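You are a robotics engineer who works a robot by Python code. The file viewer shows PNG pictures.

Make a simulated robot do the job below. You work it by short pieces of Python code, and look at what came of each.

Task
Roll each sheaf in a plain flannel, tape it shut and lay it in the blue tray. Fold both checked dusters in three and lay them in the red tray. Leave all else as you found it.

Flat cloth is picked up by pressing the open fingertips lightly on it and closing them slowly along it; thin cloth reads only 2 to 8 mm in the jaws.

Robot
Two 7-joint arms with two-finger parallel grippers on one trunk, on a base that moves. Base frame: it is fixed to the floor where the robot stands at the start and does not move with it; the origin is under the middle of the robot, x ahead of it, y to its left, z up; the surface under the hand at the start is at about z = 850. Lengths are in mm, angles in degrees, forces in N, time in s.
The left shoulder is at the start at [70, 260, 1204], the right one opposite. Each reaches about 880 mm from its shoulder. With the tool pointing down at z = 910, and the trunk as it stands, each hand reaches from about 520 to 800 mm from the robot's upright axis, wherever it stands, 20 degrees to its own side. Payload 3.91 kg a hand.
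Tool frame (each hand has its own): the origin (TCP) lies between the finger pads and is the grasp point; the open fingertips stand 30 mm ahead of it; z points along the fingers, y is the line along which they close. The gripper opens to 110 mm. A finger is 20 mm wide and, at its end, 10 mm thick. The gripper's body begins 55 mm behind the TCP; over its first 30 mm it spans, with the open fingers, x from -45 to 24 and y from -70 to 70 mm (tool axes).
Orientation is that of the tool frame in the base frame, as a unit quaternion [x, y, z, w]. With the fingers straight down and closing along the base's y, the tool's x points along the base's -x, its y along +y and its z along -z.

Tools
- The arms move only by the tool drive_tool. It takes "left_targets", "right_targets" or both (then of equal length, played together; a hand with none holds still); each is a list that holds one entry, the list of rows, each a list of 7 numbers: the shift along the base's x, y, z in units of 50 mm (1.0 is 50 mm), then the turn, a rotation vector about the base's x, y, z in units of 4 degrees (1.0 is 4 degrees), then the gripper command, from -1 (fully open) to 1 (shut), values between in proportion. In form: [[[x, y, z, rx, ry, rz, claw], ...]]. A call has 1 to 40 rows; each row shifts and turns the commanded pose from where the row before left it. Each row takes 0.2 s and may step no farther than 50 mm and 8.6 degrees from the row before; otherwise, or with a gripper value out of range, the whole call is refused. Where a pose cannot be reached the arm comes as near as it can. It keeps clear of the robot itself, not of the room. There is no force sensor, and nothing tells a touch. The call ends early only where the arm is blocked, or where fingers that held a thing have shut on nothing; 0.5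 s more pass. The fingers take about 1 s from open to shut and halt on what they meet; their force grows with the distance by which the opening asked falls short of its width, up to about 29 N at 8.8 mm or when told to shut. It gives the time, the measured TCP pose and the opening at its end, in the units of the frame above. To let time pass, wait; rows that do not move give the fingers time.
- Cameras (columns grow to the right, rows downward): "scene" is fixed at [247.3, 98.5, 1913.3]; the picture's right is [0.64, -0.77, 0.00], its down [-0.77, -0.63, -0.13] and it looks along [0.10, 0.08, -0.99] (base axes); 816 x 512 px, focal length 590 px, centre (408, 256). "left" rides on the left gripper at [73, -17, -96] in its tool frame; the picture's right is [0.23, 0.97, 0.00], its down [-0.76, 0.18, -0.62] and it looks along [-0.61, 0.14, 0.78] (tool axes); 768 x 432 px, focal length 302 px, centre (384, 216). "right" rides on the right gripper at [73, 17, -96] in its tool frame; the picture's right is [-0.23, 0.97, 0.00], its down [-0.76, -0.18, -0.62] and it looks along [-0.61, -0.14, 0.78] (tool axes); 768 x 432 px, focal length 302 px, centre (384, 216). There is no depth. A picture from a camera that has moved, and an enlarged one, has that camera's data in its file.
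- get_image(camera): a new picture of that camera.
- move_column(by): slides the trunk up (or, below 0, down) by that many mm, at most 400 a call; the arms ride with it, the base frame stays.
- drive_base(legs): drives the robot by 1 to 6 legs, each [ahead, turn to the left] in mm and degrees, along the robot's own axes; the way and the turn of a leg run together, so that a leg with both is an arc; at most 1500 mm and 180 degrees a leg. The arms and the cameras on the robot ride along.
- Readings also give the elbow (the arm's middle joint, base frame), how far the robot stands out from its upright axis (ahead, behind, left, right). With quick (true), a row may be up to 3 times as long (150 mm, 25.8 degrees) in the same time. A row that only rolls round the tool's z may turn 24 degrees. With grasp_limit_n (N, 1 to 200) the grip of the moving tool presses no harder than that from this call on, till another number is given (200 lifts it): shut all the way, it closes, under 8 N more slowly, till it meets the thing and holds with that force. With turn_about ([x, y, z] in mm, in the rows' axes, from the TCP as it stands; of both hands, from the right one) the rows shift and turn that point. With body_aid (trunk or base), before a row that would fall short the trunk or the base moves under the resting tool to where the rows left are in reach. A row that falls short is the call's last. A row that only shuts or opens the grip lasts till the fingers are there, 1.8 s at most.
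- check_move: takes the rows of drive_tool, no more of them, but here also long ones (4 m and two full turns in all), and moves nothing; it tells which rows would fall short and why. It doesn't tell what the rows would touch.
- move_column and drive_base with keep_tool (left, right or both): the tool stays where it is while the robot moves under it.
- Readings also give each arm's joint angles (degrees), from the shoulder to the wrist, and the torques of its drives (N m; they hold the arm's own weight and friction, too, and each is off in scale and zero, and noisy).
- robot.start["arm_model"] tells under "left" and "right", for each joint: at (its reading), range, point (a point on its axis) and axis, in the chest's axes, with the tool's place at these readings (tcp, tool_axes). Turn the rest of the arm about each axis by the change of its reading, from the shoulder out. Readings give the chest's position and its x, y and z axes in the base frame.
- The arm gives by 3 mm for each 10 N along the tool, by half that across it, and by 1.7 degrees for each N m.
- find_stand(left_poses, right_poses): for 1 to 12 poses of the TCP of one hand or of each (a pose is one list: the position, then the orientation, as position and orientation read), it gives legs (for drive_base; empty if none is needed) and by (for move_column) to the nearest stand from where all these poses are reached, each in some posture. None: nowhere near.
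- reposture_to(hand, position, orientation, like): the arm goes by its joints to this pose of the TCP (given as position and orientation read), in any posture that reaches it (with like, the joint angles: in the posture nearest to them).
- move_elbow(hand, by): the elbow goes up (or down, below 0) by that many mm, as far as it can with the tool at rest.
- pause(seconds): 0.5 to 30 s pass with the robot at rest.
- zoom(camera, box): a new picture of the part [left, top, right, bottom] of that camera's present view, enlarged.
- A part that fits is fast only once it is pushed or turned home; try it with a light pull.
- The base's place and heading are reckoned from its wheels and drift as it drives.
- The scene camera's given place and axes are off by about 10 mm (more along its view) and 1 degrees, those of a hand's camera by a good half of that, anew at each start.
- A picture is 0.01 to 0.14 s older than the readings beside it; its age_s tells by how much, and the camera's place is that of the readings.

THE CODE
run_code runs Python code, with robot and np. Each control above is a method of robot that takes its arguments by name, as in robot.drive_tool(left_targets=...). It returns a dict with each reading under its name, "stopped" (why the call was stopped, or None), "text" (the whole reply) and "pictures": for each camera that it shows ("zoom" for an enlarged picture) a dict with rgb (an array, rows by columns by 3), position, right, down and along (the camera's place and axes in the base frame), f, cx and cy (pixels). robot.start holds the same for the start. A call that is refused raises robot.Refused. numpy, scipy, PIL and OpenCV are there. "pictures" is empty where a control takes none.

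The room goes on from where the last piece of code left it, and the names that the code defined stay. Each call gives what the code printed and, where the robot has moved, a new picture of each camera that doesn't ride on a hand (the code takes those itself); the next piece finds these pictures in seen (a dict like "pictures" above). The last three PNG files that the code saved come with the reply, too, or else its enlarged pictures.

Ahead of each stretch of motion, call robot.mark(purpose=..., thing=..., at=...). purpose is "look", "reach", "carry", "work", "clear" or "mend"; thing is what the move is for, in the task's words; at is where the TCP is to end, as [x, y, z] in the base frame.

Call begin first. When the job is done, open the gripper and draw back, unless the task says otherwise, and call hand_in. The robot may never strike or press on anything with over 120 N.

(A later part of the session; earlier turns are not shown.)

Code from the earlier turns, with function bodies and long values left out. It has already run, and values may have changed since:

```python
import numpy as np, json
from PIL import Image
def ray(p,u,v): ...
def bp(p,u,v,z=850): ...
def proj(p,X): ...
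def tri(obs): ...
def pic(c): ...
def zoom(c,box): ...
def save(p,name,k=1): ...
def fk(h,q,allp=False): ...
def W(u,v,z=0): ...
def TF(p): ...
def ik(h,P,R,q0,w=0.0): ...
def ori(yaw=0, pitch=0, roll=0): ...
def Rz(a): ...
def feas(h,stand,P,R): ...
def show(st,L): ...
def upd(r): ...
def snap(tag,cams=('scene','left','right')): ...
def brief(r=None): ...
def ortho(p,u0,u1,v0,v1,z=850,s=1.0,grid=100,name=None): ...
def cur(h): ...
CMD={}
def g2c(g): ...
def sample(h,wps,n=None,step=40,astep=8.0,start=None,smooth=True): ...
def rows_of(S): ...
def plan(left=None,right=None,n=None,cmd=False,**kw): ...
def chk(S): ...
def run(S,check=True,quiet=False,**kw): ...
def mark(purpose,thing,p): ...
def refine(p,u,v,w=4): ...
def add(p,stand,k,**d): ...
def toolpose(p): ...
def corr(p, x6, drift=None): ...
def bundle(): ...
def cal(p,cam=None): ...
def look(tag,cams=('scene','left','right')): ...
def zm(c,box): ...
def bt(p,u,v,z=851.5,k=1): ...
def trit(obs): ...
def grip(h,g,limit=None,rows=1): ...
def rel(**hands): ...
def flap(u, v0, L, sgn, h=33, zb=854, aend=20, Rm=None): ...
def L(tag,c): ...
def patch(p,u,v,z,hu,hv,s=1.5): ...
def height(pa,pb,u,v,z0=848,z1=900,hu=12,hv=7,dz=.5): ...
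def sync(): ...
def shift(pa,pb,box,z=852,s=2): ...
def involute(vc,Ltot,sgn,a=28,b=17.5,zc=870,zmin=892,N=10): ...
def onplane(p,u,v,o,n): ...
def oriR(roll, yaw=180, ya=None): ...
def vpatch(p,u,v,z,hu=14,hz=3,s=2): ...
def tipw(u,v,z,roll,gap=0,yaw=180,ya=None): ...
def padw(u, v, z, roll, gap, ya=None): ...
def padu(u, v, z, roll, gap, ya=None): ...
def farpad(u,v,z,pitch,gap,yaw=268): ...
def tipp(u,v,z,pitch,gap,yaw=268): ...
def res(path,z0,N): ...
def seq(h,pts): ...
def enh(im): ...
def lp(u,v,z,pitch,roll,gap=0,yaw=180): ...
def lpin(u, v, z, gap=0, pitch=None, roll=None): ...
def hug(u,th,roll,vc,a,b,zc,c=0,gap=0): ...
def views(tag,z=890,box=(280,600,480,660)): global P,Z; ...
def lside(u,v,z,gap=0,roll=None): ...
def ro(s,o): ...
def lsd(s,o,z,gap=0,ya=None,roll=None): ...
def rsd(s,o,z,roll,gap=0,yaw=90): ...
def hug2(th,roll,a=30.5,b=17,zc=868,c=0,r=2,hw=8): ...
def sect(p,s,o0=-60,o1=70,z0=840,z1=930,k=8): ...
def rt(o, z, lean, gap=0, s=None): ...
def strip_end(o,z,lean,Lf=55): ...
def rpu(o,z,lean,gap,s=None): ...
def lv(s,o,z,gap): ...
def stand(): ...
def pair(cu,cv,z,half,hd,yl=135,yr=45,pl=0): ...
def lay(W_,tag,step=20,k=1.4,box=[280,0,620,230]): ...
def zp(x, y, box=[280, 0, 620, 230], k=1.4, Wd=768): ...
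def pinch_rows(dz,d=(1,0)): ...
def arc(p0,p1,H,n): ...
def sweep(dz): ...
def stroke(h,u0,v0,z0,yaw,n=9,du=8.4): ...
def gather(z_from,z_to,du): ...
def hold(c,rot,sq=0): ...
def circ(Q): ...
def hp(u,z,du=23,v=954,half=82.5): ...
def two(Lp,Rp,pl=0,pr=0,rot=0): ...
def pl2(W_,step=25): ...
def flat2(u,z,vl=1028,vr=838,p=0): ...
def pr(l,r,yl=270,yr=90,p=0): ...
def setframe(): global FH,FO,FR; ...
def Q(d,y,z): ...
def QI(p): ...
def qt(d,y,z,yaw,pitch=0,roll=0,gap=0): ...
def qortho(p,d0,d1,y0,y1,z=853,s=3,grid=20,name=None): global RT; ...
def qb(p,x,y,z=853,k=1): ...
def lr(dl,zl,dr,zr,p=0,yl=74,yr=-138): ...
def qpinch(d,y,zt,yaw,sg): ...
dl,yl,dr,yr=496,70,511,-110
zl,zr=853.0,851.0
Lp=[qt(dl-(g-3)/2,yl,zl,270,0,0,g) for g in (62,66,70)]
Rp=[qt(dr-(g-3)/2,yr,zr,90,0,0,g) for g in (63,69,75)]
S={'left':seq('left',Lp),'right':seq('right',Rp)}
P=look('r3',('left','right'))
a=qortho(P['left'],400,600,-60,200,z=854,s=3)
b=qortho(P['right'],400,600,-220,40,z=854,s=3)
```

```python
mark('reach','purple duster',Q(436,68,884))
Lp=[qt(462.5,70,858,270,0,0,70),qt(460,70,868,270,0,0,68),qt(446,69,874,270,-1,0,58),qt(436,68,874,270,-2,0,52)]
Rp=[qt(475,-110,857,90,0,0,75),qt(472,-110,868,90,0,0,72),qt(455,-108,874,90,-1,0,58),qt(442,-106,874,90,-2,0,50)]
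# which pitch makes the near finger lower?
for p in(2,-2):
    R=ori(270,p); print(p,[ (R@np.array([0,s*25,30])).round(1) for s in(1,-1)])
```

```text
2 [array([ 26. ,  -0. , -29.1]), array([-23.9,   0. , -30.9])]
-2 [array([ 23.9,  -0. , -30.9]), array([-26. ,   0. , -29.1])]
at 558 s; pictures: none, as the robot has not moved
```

```python
Lp=[qt(462.5,70,858,270,0,0,70),qt(460,70,867,270,0,0,68),qt(446,69,872,270,1,0,58),qt(436,68,872,270,2,0,52)]
Rp=[qt(475,-110,857,90,0,0,75),qt(472,-110,867,90,0,0,72),qt(455,-108,872,90,1,0,58),qt(440,-106,872,90,2,0,50)]
S={'left':seq('left',Lp),'right':seq('right',Rp)}
run(S)
for h in('left','right'): print(h,QI(cur(h)[0]).round(1),QI(CMD[h][0]).round(1))
P=look('r4',('left','right'))
Image.fromarray(np.vstack([P['left']['rgb'],P['right']['rgb']])).resize((1152,1296),Image.LANCZOS).save('h.png')
a=qortho(P['left'],380,580,-60,200,z=853,s=3)
b=qortho(P['right'],380,580,-220,40,z=853,s=3)
Image.fromarray(np.hstack([a,b])).save('o.png')
```

```text
left rows 4 at [412.2 714.7 902. ] err [ 0.1 -0.6  0. ] [-0.3 -0.  -0.2] gap 51.8 q [ 100    8 -111  113  -69   -1  103]
right rows 4 at [301.3 580.7 900.9] err [ 1.1 -1.2 -1.1] [ 0.1  0.  -0. ] gap 50.4 q [  98   14 -110  115  -71   -2   99]
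left [435.4  67.6 902. ] [435.  68. 902.]
right [ 440.5 -106.2  900.9] [ 439. -106.  902.]
at 560 s; pictures: scene, h.png, o.png
```

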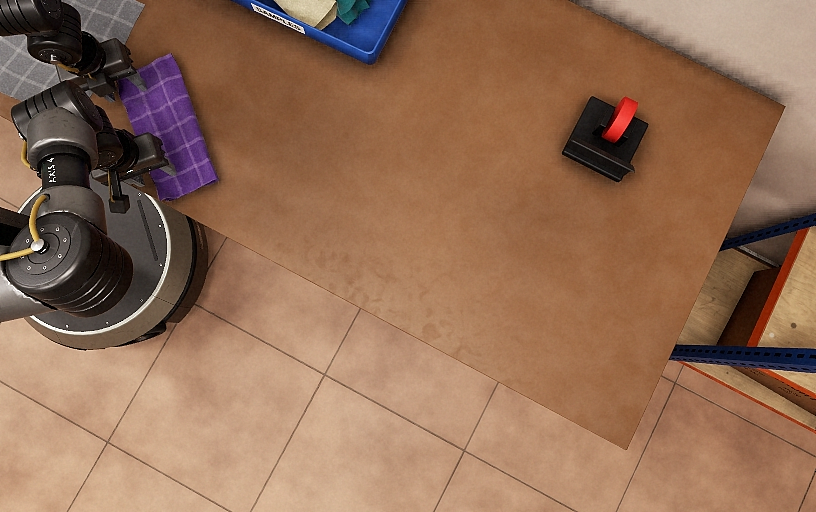

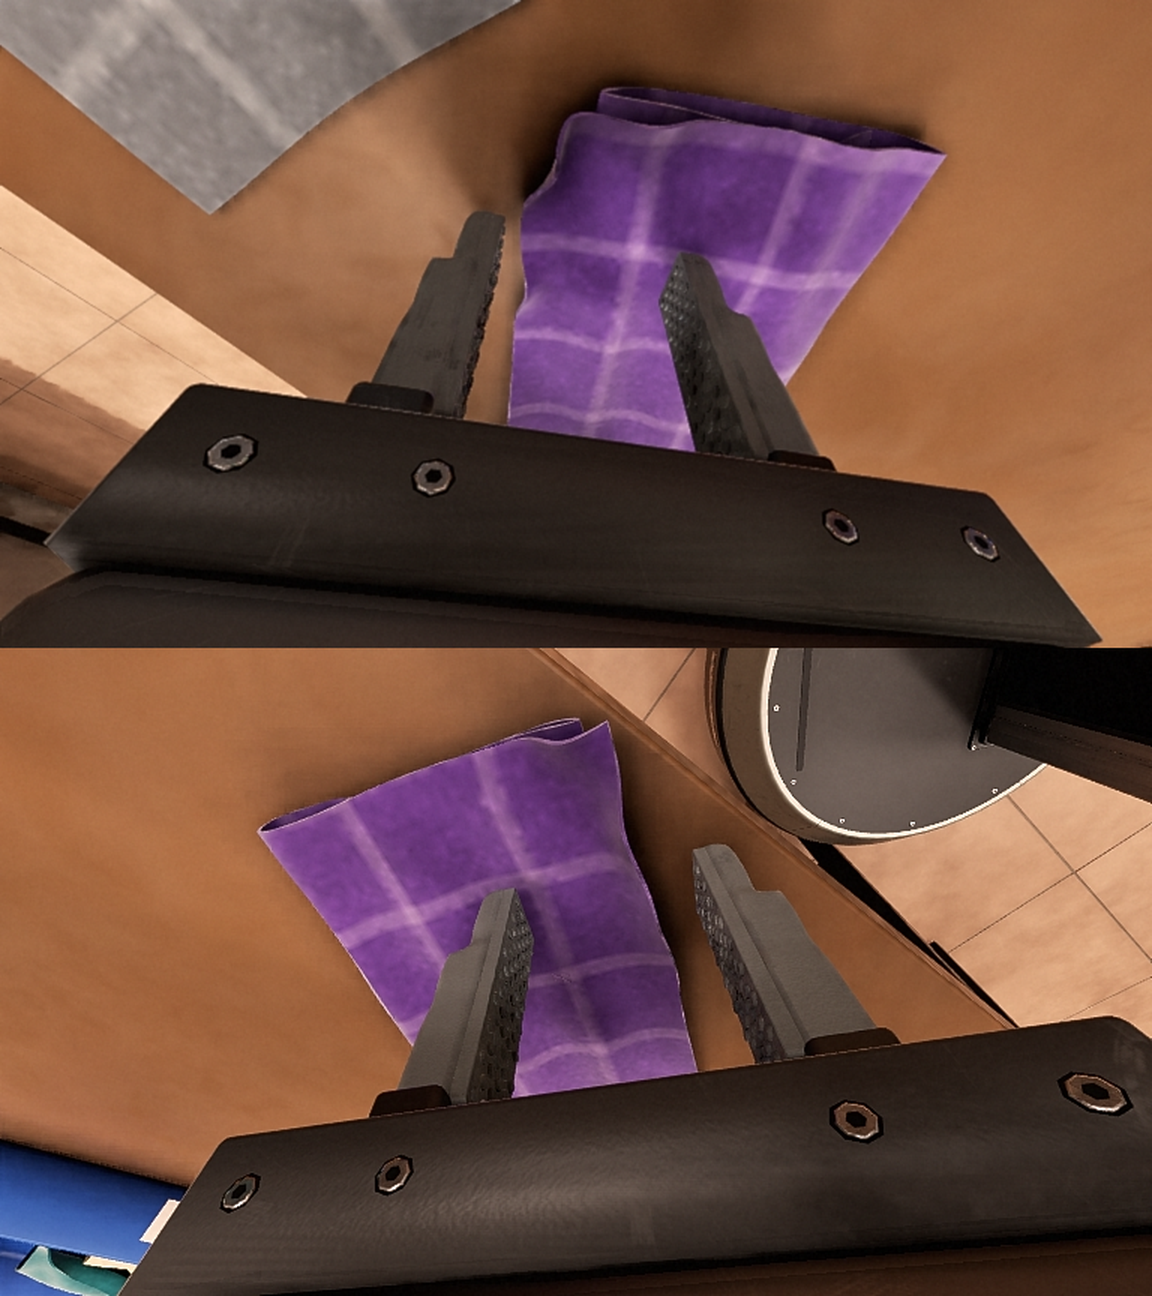

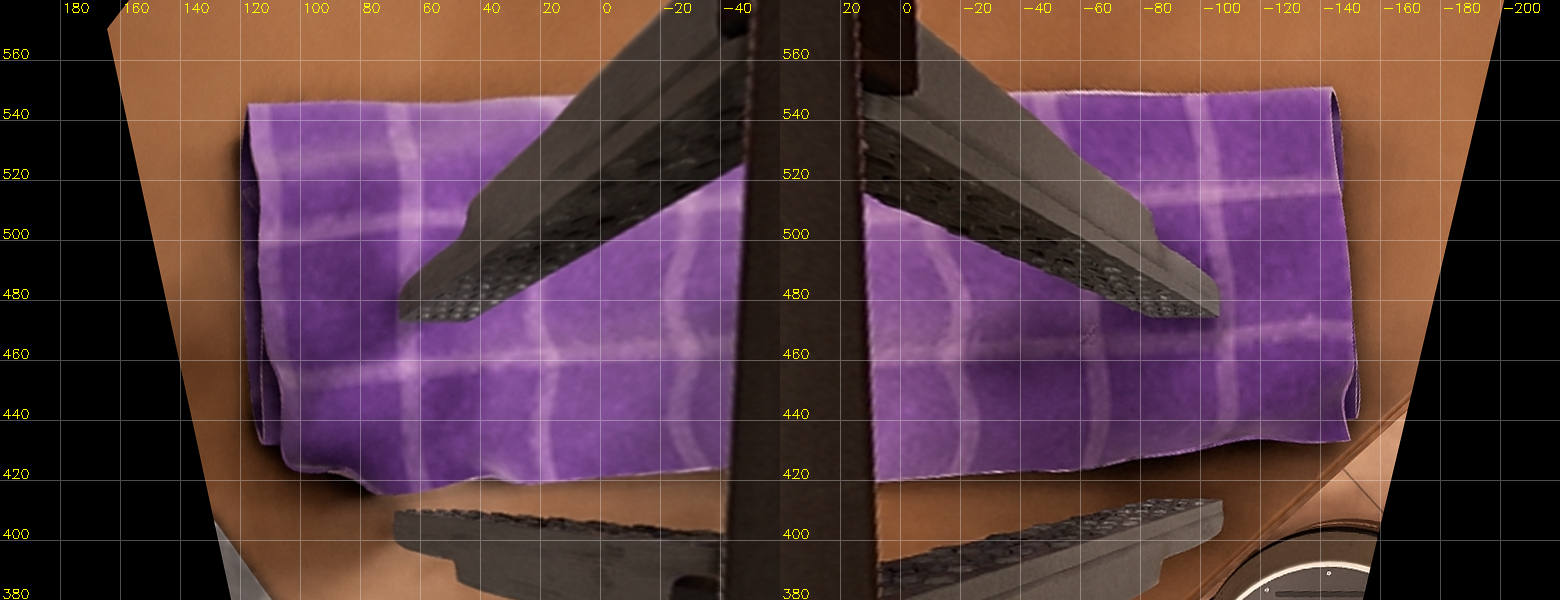

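```python
def edgegrip(din,y,g0,z,yaw,p=2.3):
    pts=[qt(din-g0/2,y,z+10,yaw,p,0,g0),qt(din-g0/2,y,z+3,yaw,p,0,g0),qt(din-g0/2,y,z,yaw,p,0,g0)]
    for g in np.linspace(g0,0,10)[1:]:
        pts.append(qt(din-g/2,y,z,yaw,p,0,g))
    pts.append(qt(din+.5,y,z+1.2,yaw,p,0,0))
    return pts
mark('reach','purple duster',Q(456,68,882))
S={'left':seq('left',edgegrip(456,68,47,851.4,270)),'right':seq('right',edgegrip(463.5,-104,42,850.2,90))}
run(S)
for h in('left','right'): print(h,QI(cur(h)[0]).round(1),QI(CMD[h][0]).round(1))
P=look('r5',('left','right'))
Image.fromarray(np.vstack([P['left']['rgb'],P['right']['rgb']])).resize((1152,1296),Image.LANCZOS).save('h.png')
```

```text
left rows 13 at [426.9 701.  883.3] err [-0.5 -0.9  0.7] [-0.1  0.2 -0. ] gap 2.6 q [  98    8 -113  107  -67   -1   98]
right rows 13 at [319.9 566.9 882.1] err [ 0.4 -0.8  0.7] [ 0.3 -0.4  0.2] gap 2.6 q [  97   14 -112  109  -68   -3   93]
left [455.5  67.  883.3] [455.3  68.  882.6]
right [ 463.6 -104.3  882.1] [ 462.8 -104.   881.4]
at 563 s; pictures: scene, h.png
```

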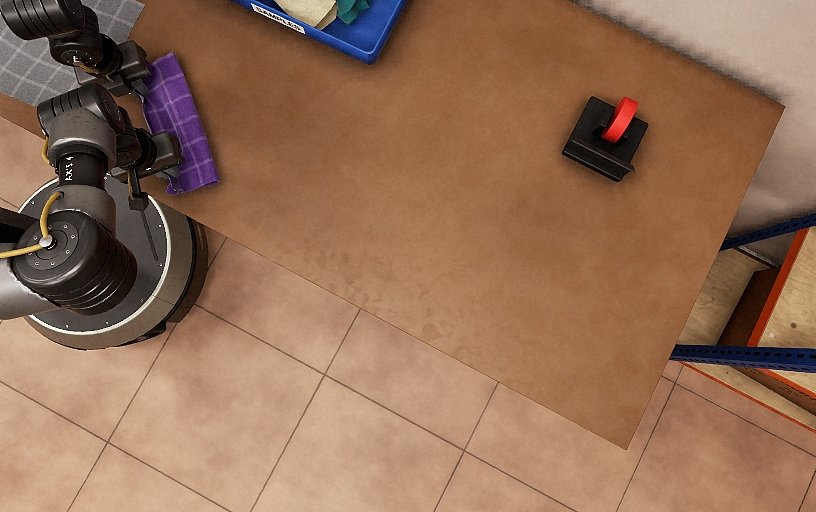

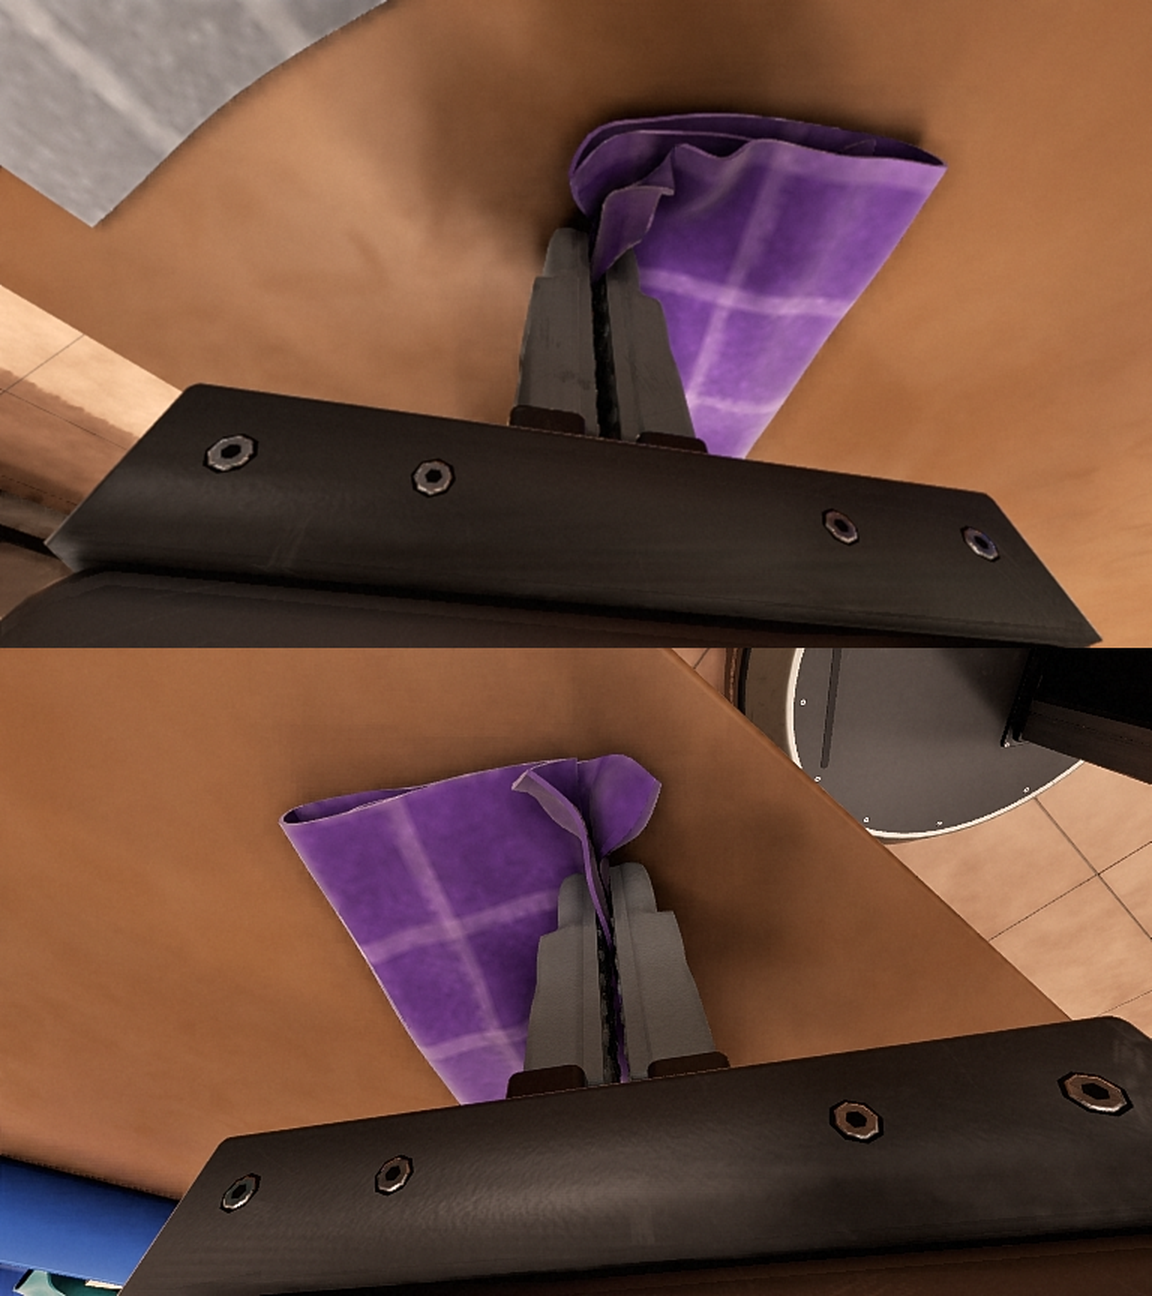

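```python
mark('carry','purple duster',Q(500,68,1040))
S=pl2([(qt(458,68,870,270,2),qt(465,-104,869,90,2)),(qt(468,68,895,270,1),qt(474,-104,894,90,1))],step=15)
run(S)
P=look('r6',('left','right'))
Image.fromarray(np.vstack([P['left']['rgb'],P['right']['rgb']])).resize((1152,1296),Image.LANCZOS).save('h.png')
```

```text
left rows 3 at [437.  692.7 924.8] err [ 0.4 -1.1 -0.2] [-0.3  0.1 -0.1] gap 2.6 q [ 102    9 -110  106  -69    5   96]
right rows 3 at [328.1 560.  923.6] err [ 0.6 -0.6 -0.4] [ 0.2 -0.  -0.2] gap 2.6 q [ 102   14 -111  108  -69    5   93]
at 565 s; pictures: scene, h.png
```

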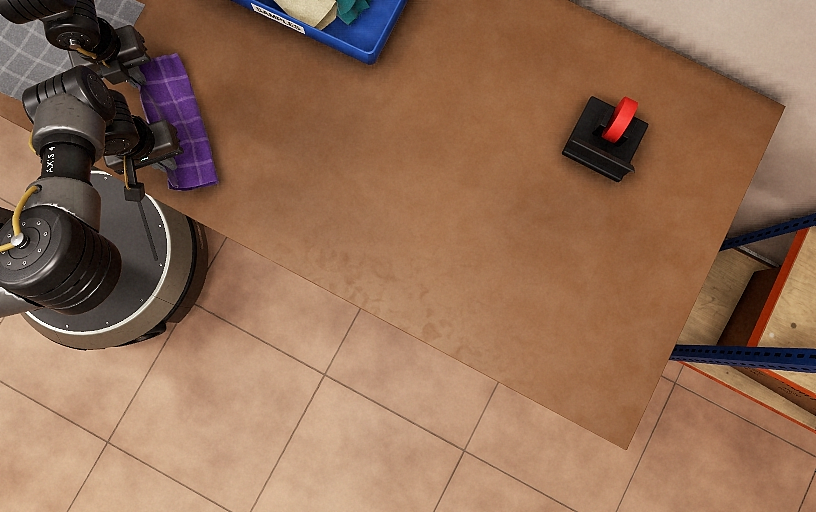

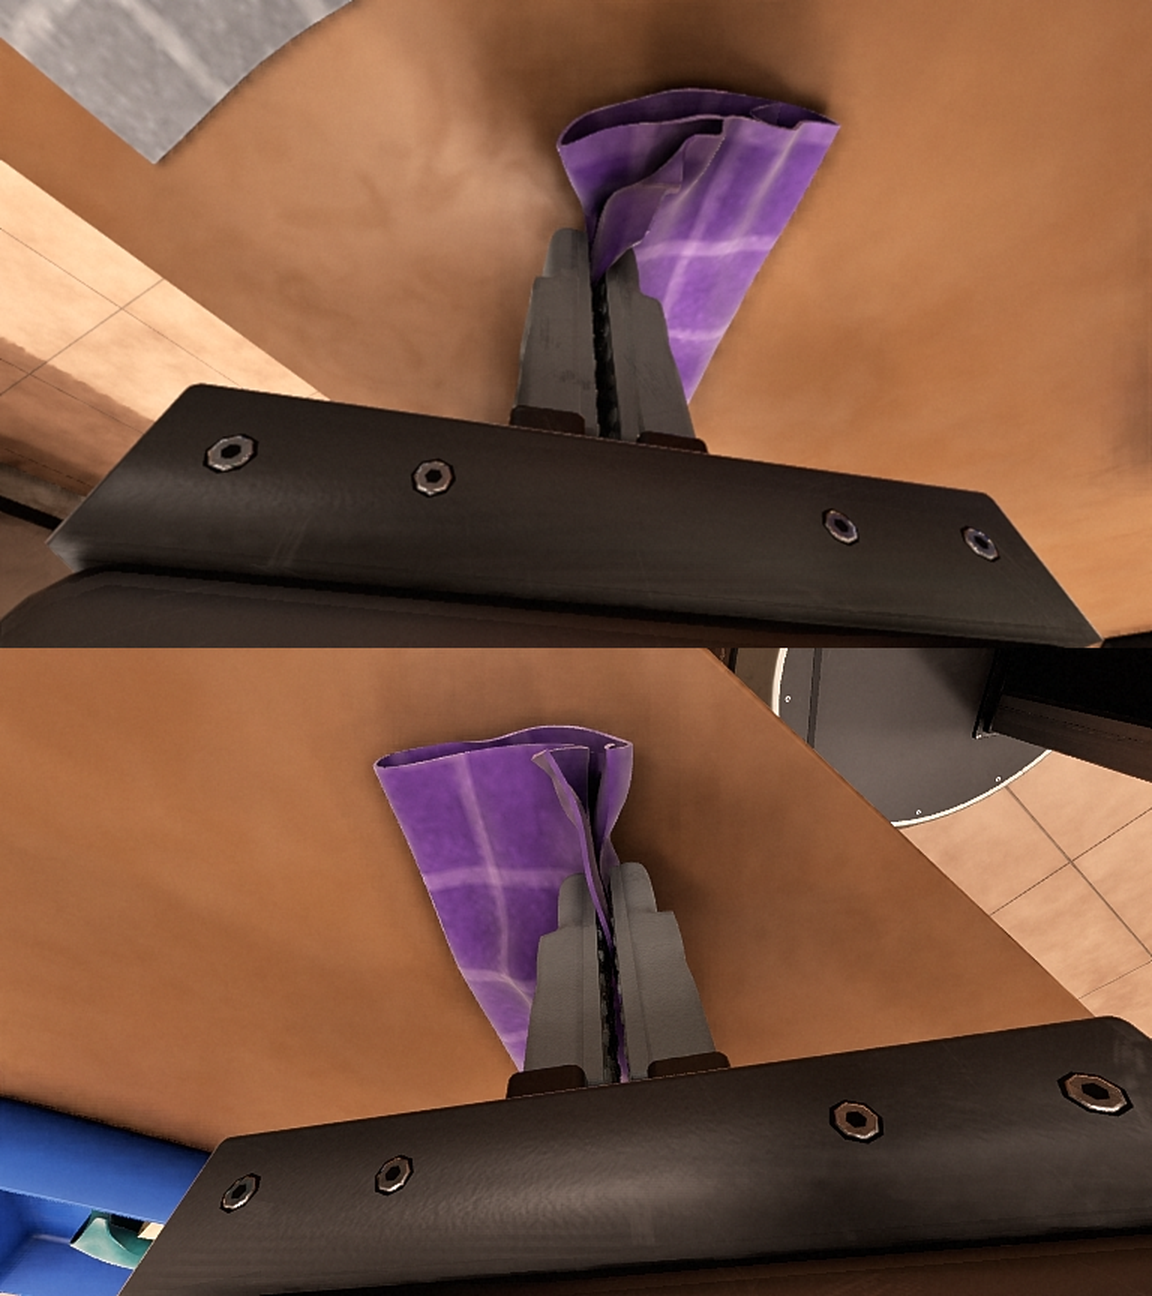

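```python
S=pl2([(qt(495,68,930,270,2),qt(500,-104,929,90,2)),(qt(530,72,965,270,4),qt(534,-100,964,90,4)),(qt(560,86,1030,270,8),qt(561,-86,1030,90,8))],step=25)
run(S)
P=look('r7',('left','right'))
Image.fromarray(np.vstack([P['left']['rgb'],P['right']['rgb']])).resize((1152,1296),Image.LANCZOS).save('h.png')
```

```text
left rows 7 at [ 514.7  648.  1059.3] err [-0.1 -1.  -0.4] [-0.1  0.1 -0.3] gap 2.6 q [ 118   10 -112   93  -71   18   83]
right rows 7 at [ 402.5  518.2 1059.2] err [ 0.5 -1.  -0.5] [ 0.3 -0.1 -0. ] gap 2.6 q [ 118   10 -111   92  -71   19   82]
at 567 s; pictures: scene, h.png
```

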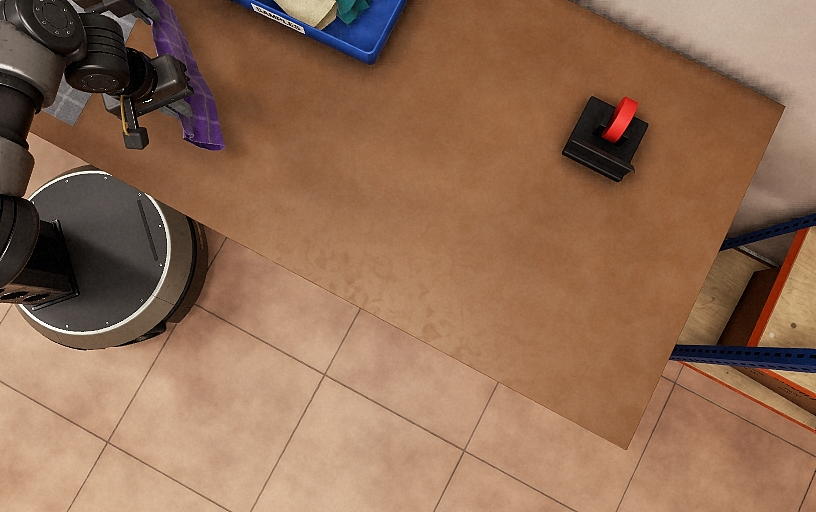

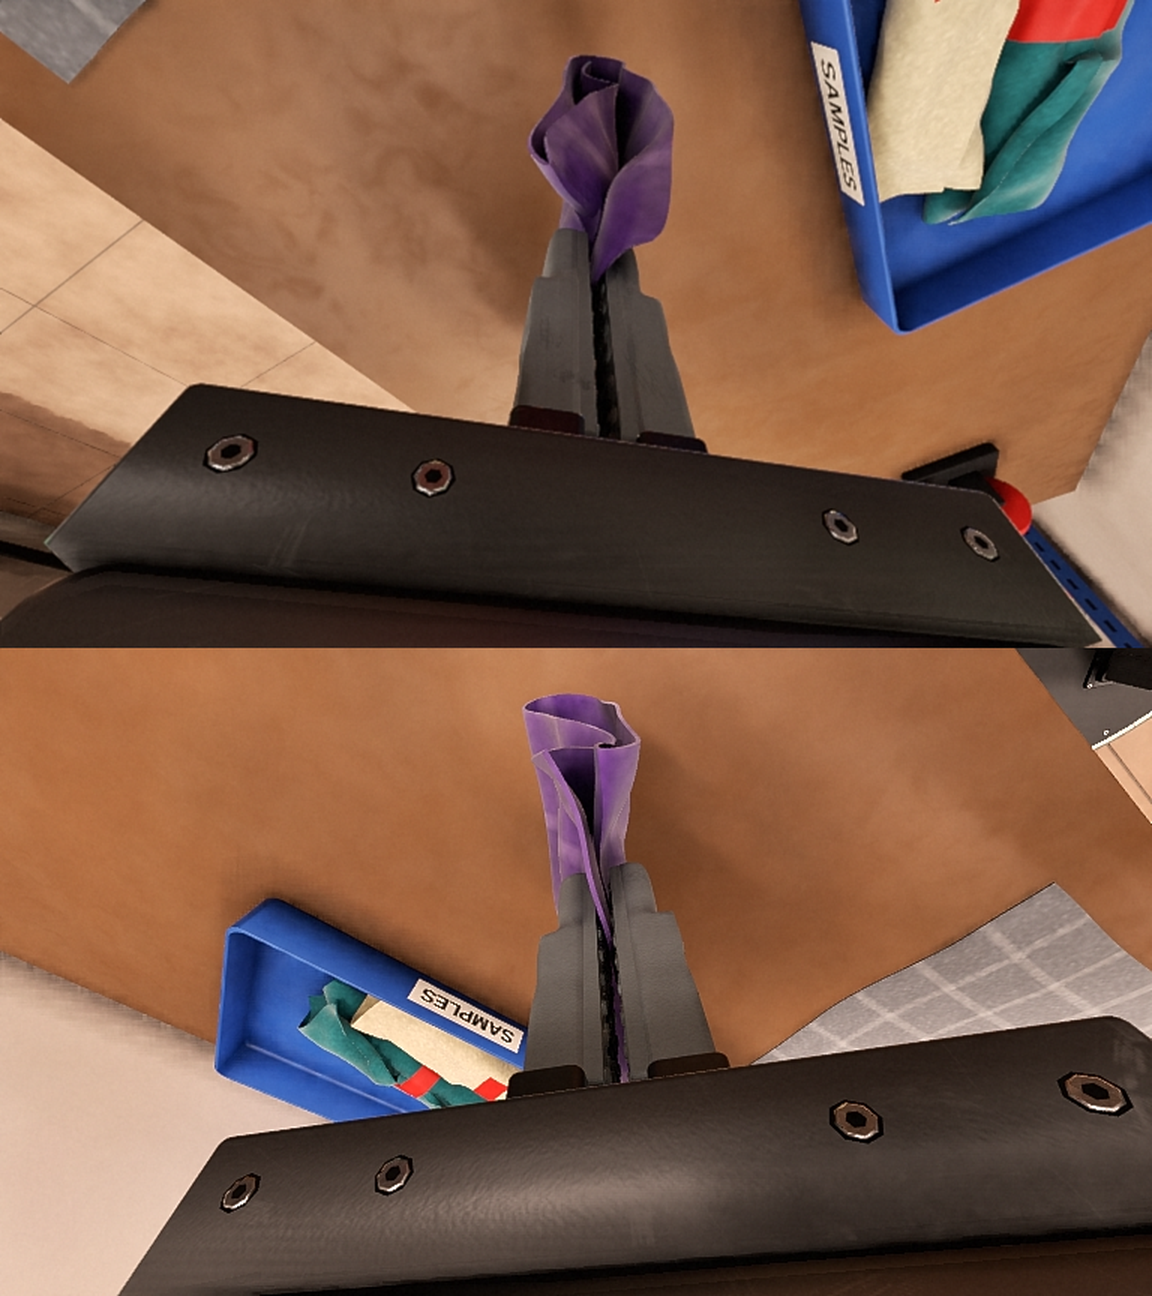

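```python
for su in (40,62):
  for (u,z,p) in [(850,1000,30),(850,1000,38),(845,950,30),(845,950,38),(820,905,30),(820,905,36),(790,875,25),(790,875,32),(765,858,15),(765,858,22),(765,858,28)]:
    out=[]
    for h,v,yaw in(('left',1039,270),('right',867,90)):
        pp,R,g=lp(u,v,z,p,0,0,yaw)
        b=feas(h,(su,951,0,1202),pp,R)
        out.append(None if b is None else (round(b[0]),np.round(b[1]).astype(int).tolist()))
    print(su,(u,z,p),out)
```

```text
40 (850, 1000, 30) [(12, [98, -11, -119, 20, -61, 14, 40]), (11, [99, -12, -122, 20, -60, 17, 42])]
40 (850, 1000, 38) [(20, [91, 2, -81, 42, -64, -28, 30]), (20, [91, 1, -81, 41, -64, -29, 30])]
40 (845, 950, 30) [(16, [88, -6, -71, 18, -63, -28, 12]), (13, [92, -10, -99, 18, -62, -5, 28])]
40 (845, 950, 38) [(23, [84, 3, -77, 44, -61, -35, 26]), (24, [84, 3, -76, 44, -60, -35, 26])]
40 (820, 905, 30) [(20, [84, 1, -80, 39, -64, -28, 28]), (20, [83, 0, -80, 38, -64, -28, 27])]
40 (820, 905, 36) [(23, [81, 6, -78, 51, -61, -37, 31]), (23, [80, 5, -78, 50, -61, -37, 30])]
40 (790, 875, 25) [(18, [84, 2, -89, 43, -66, -20, 37]), (18, [84, 1, -89, 42, -66, -21, 37])]
40 (790, 875, 32) [(21, [81, 7, -85, 56, -63, -32, 40]), (21, [81, 6, -85, 55, -63, -32, 39])]
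40 (765, 858, 15) [(14, [86, -5, -98, 30, -70, -4, 35]), (14, [86, -6, -99, 28, -70, -3, 35])]
40 (765, 858, 22) [(17, [85, 3, -95, 49, -67, -16, 44]), (17, [85, 2, -94, 48, -67, -17, 44])]
40 (765, 858, 28) [(19, [83, 7, -92, 59, -65, -26, 47]), (19, [82, 6, -91, 58, -65, -27, 46])]
62 (850, 1000, 30) [(15, [97, -2, -94, 35, -69, -11, 36]), (15, [97, -3, -94, 34, -69, -11, 36])]
62 (850, 1000, 38) [(18, [94, 5, -91, 53, -66, -24, 43]), (18, [94, 5, -91, 53, -66, -24, 43])]
62 (845, 950, 30) [(17, [91, 0, -89, 39, -67, -19, 35]), (17, [90, -1, -88, 38, -67, -20, 34])]
62 (845, 950, 38) [(21, [87, 6, -85, 55, -63, -32, 39]), (21, [87, 6, -84, 54, -63, -32, 38])]
62 (820, 905, 30) [(19, [86, 5, -90, 51, -65, -24, 42]), (18, [86, 4, -90, 50, -66, -24, 41])]
62 (820, 905, 36) [(21, [83, 8, -86, 60, -63, -34, 42]), (21, [83, 8, -86, 59, -63, -34, 42])]
62 (790, 875, 25) [(17, [86, 5, -95, 55, -67, -19, 47]), (17, [86, 4, -95, 54, -67, -19, 47])]
62 (790, 875, 32) [(19, [83, 9, -91, 64, -65, -31, 49]), (19, [83, 8, -91, 64, -65, -31, 49])]
62 (765, 858, 15) [(14, [88, 1, -101, 47, -70, -5, 47]), (14, [88, 0, -101, 46, -70, -5, 47])]
62 (765, 858, 22) [(17, [86, 6, -98, 60, -67, -16, 52]), (16, [86, 5, -98, 59, -68, -16, 52])]
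62 (765, 858, 28) [(18, [84, 9, -96, 67, -66, -26, 54]), (18, [84, 8, -95, 67, -66, -26, 54])]
at 567 s; pictures: none, as the robot has not moved
```

```python
mark('carry','purple duster',(600,953,1060))
r=upd(robot.drive_base(legs=[[0,41.3]]));print(r['stopped']);sync();setframe();print(stand());brief()
```

```text
None
(np.float64(40.445185768698735), np.float64(947.6611034268187), 0.40000000000000036, 1201.8)
t 569.7 stopped None base [-149.3, 936.7, 11.9] chest 1201.8
  left uvz [ 597.3 1042.8 1059.6] gap 2.6 q [ 118    9 -112   93  -71   19   83]
  right uvz [ 599.7  871.  1058.5] gap 2.6 q [ 117   10 -111   92  -71   18   82]
at 570 s; pictures: scene
```

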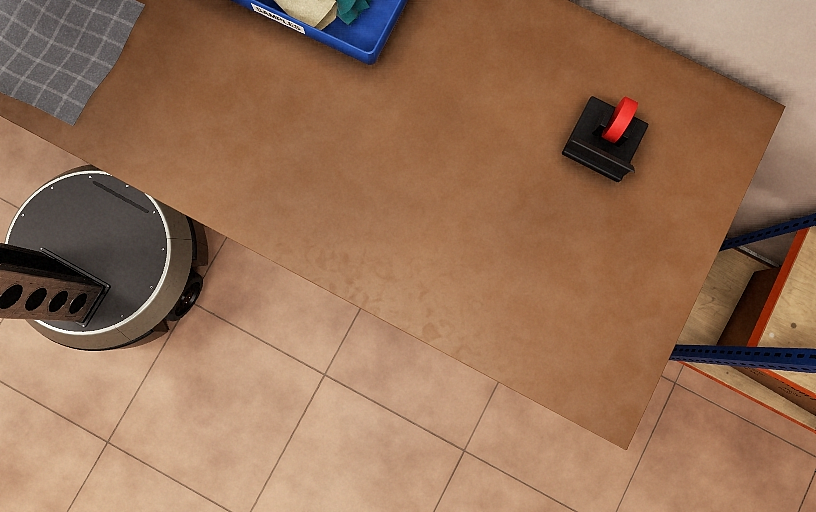

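```python
P=look('r8')
Image.fromarray(np.vstack([P['left']['rgb'],P['right']['rgb']])).resize((1152,1296),Image.LANCZOS).save('h.png')
a=ortho(P['left'],260,920,720,1220,z=908,s=1.5,grid=50)
b=ortho(P['right'],260,920,720,1220,z=908,s=1.5,grid=50)
Image.fromarray(np.hstack([a,b])).save('o.png')
a=ortho(P['left'],240,640,720,1220,z=852,s=1.5,grid=50)
b=ortho(P['right'],240,640,720,1220,z=852,s=1.5,grid=50)
c=ortho(P['scene'],240,640,720,1220,z=852,s=1.5,grid=50)
Image.fromarray(np.hstack([a,b,c])).save('o2.png')
```

```text
at 570 s; pictures: h.png, o.png
```

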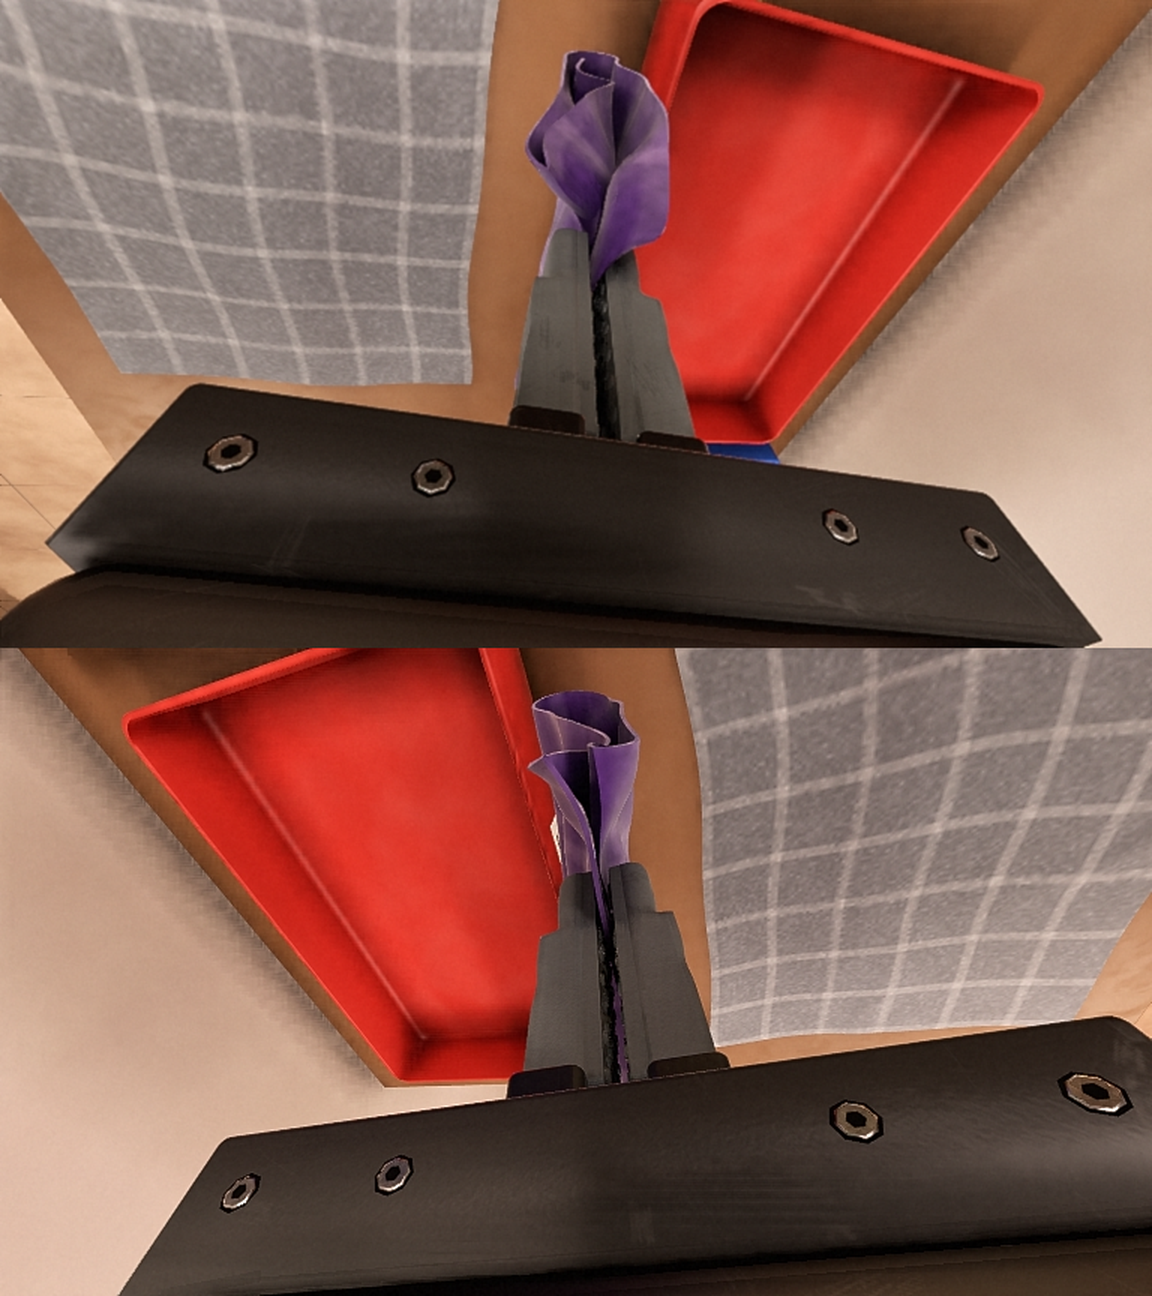

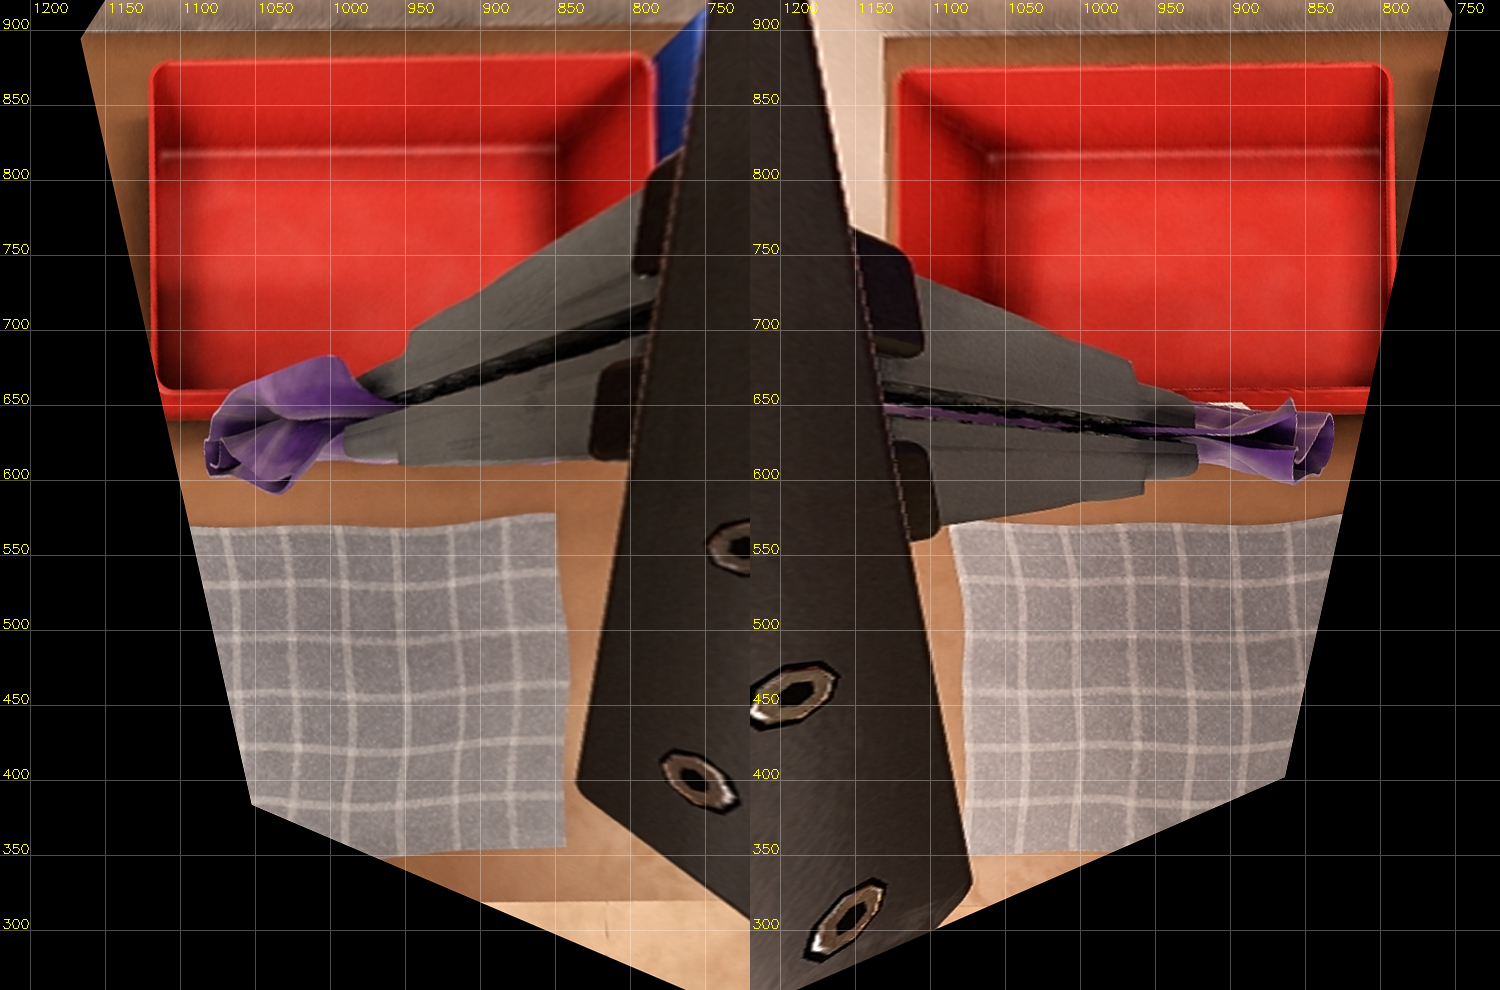

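```python
def tw(u,z,p,g=0,vl=1041,vr=869): return (lp(u,vl,z,p,0,g,270),lp(u,vr,z,p,0,g,90))
mark('carry','purple duster',(759,1041,887))
S=pl2([tw(700,1035,17),tw(790,1025,28),tw(842,990,34),tw(852,958,34)],step=28)
run(S)
P=look('r9',('left','right'))
Image.fromarray(np.vstack([P['left']['rgb'],P['right']['rgb']])).resize((1152,1296),Image.LANCZOS).save('h.png')
```

```text
left rows 10 at [ 834.6 1040.   984. ] err [-0.6 -1.   1.1] [-0.2  0.  -0.1] gap 2.6 q [  99   -6 -128   39  -48    9   57]
right rows 10 at [834.6 868.8 983.2] err [-0.7 -0.2  0.3] [0.2 0.1 0.1] gap 2.6 q [  99   -5 -127   40  -49    8   57]
at 573 s; pictures: scene, h.png
```

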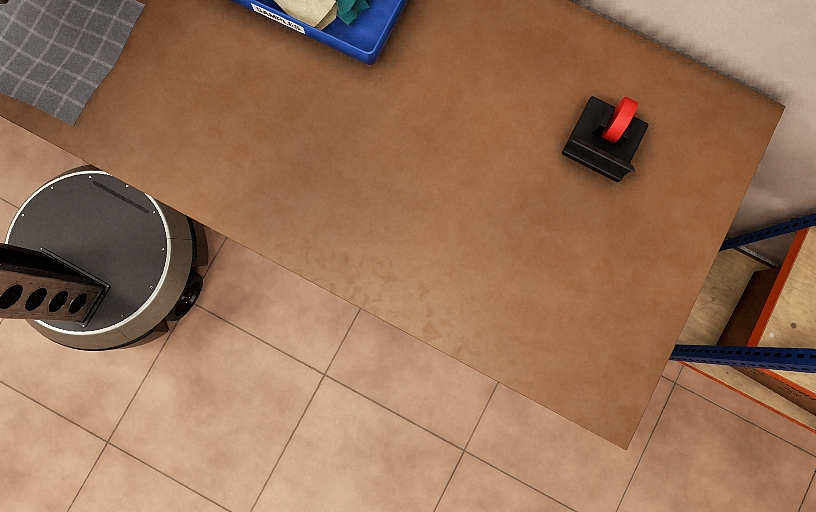

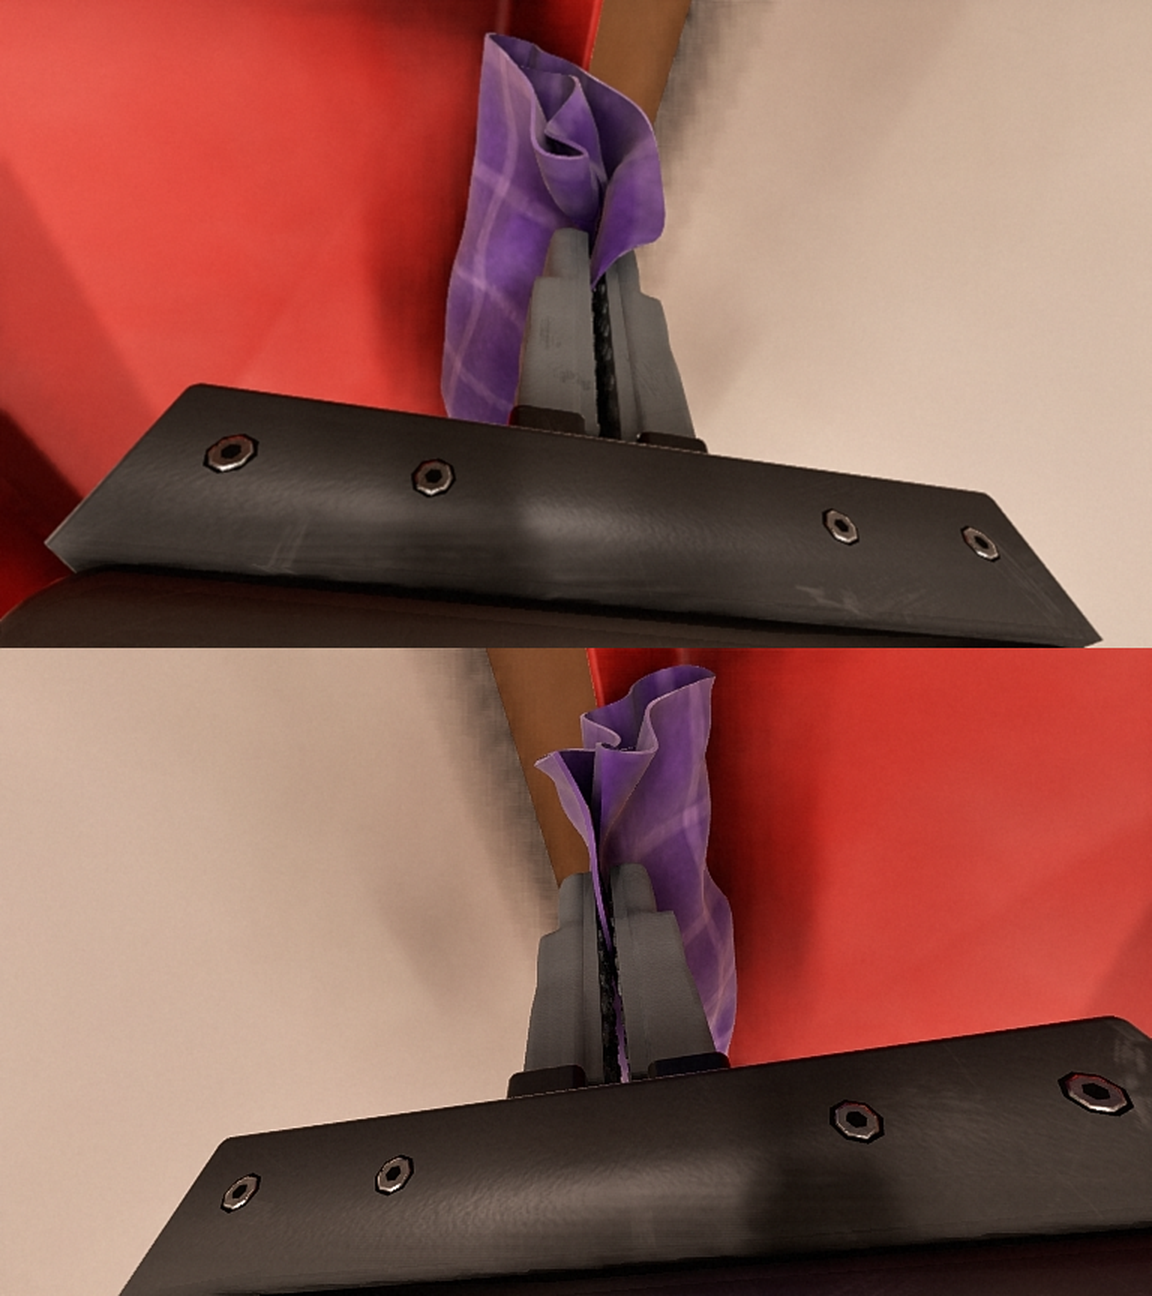

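```python
S=pl2([tw(846,941,33),tw(828,922,31),tw(802,898,27),tw(779,874,21),tw(764,860,16)],step=14)
run(S)
P=look('r10',('left','right'))
Image.fromarray(np.vstack([P['left']['rgb'],P['right']['rgb']])).resize((1152,1296),Image.LANCZOS).save('h.png')
a=ortho(P['left'],650,900,900,1130,z=857,s=3,grid=20)
b=ortho(P['right'],650,900,780,1010,z=857,s=3,grid=20)
Image.fromarray(np.hstack([a,b])).save('o.png')
```

```text
left rows 9 at [ 755.  1040.2  888.7] err [-0.7 -0.8 -0.1] [-0.2 -0.3 -0.1] gap 2.6 q [  94   -5 -125   45  -56   14   57]
right rows 9 at [755.4 868.6 889.8] err [-0.3 -0.4  1. ] [ 0.2 -0.5  0.2] gap 2.9 q [  94   -4 -124   46  -56   13   57]
at 575 s; pictures: scene, h.png, o.png
```

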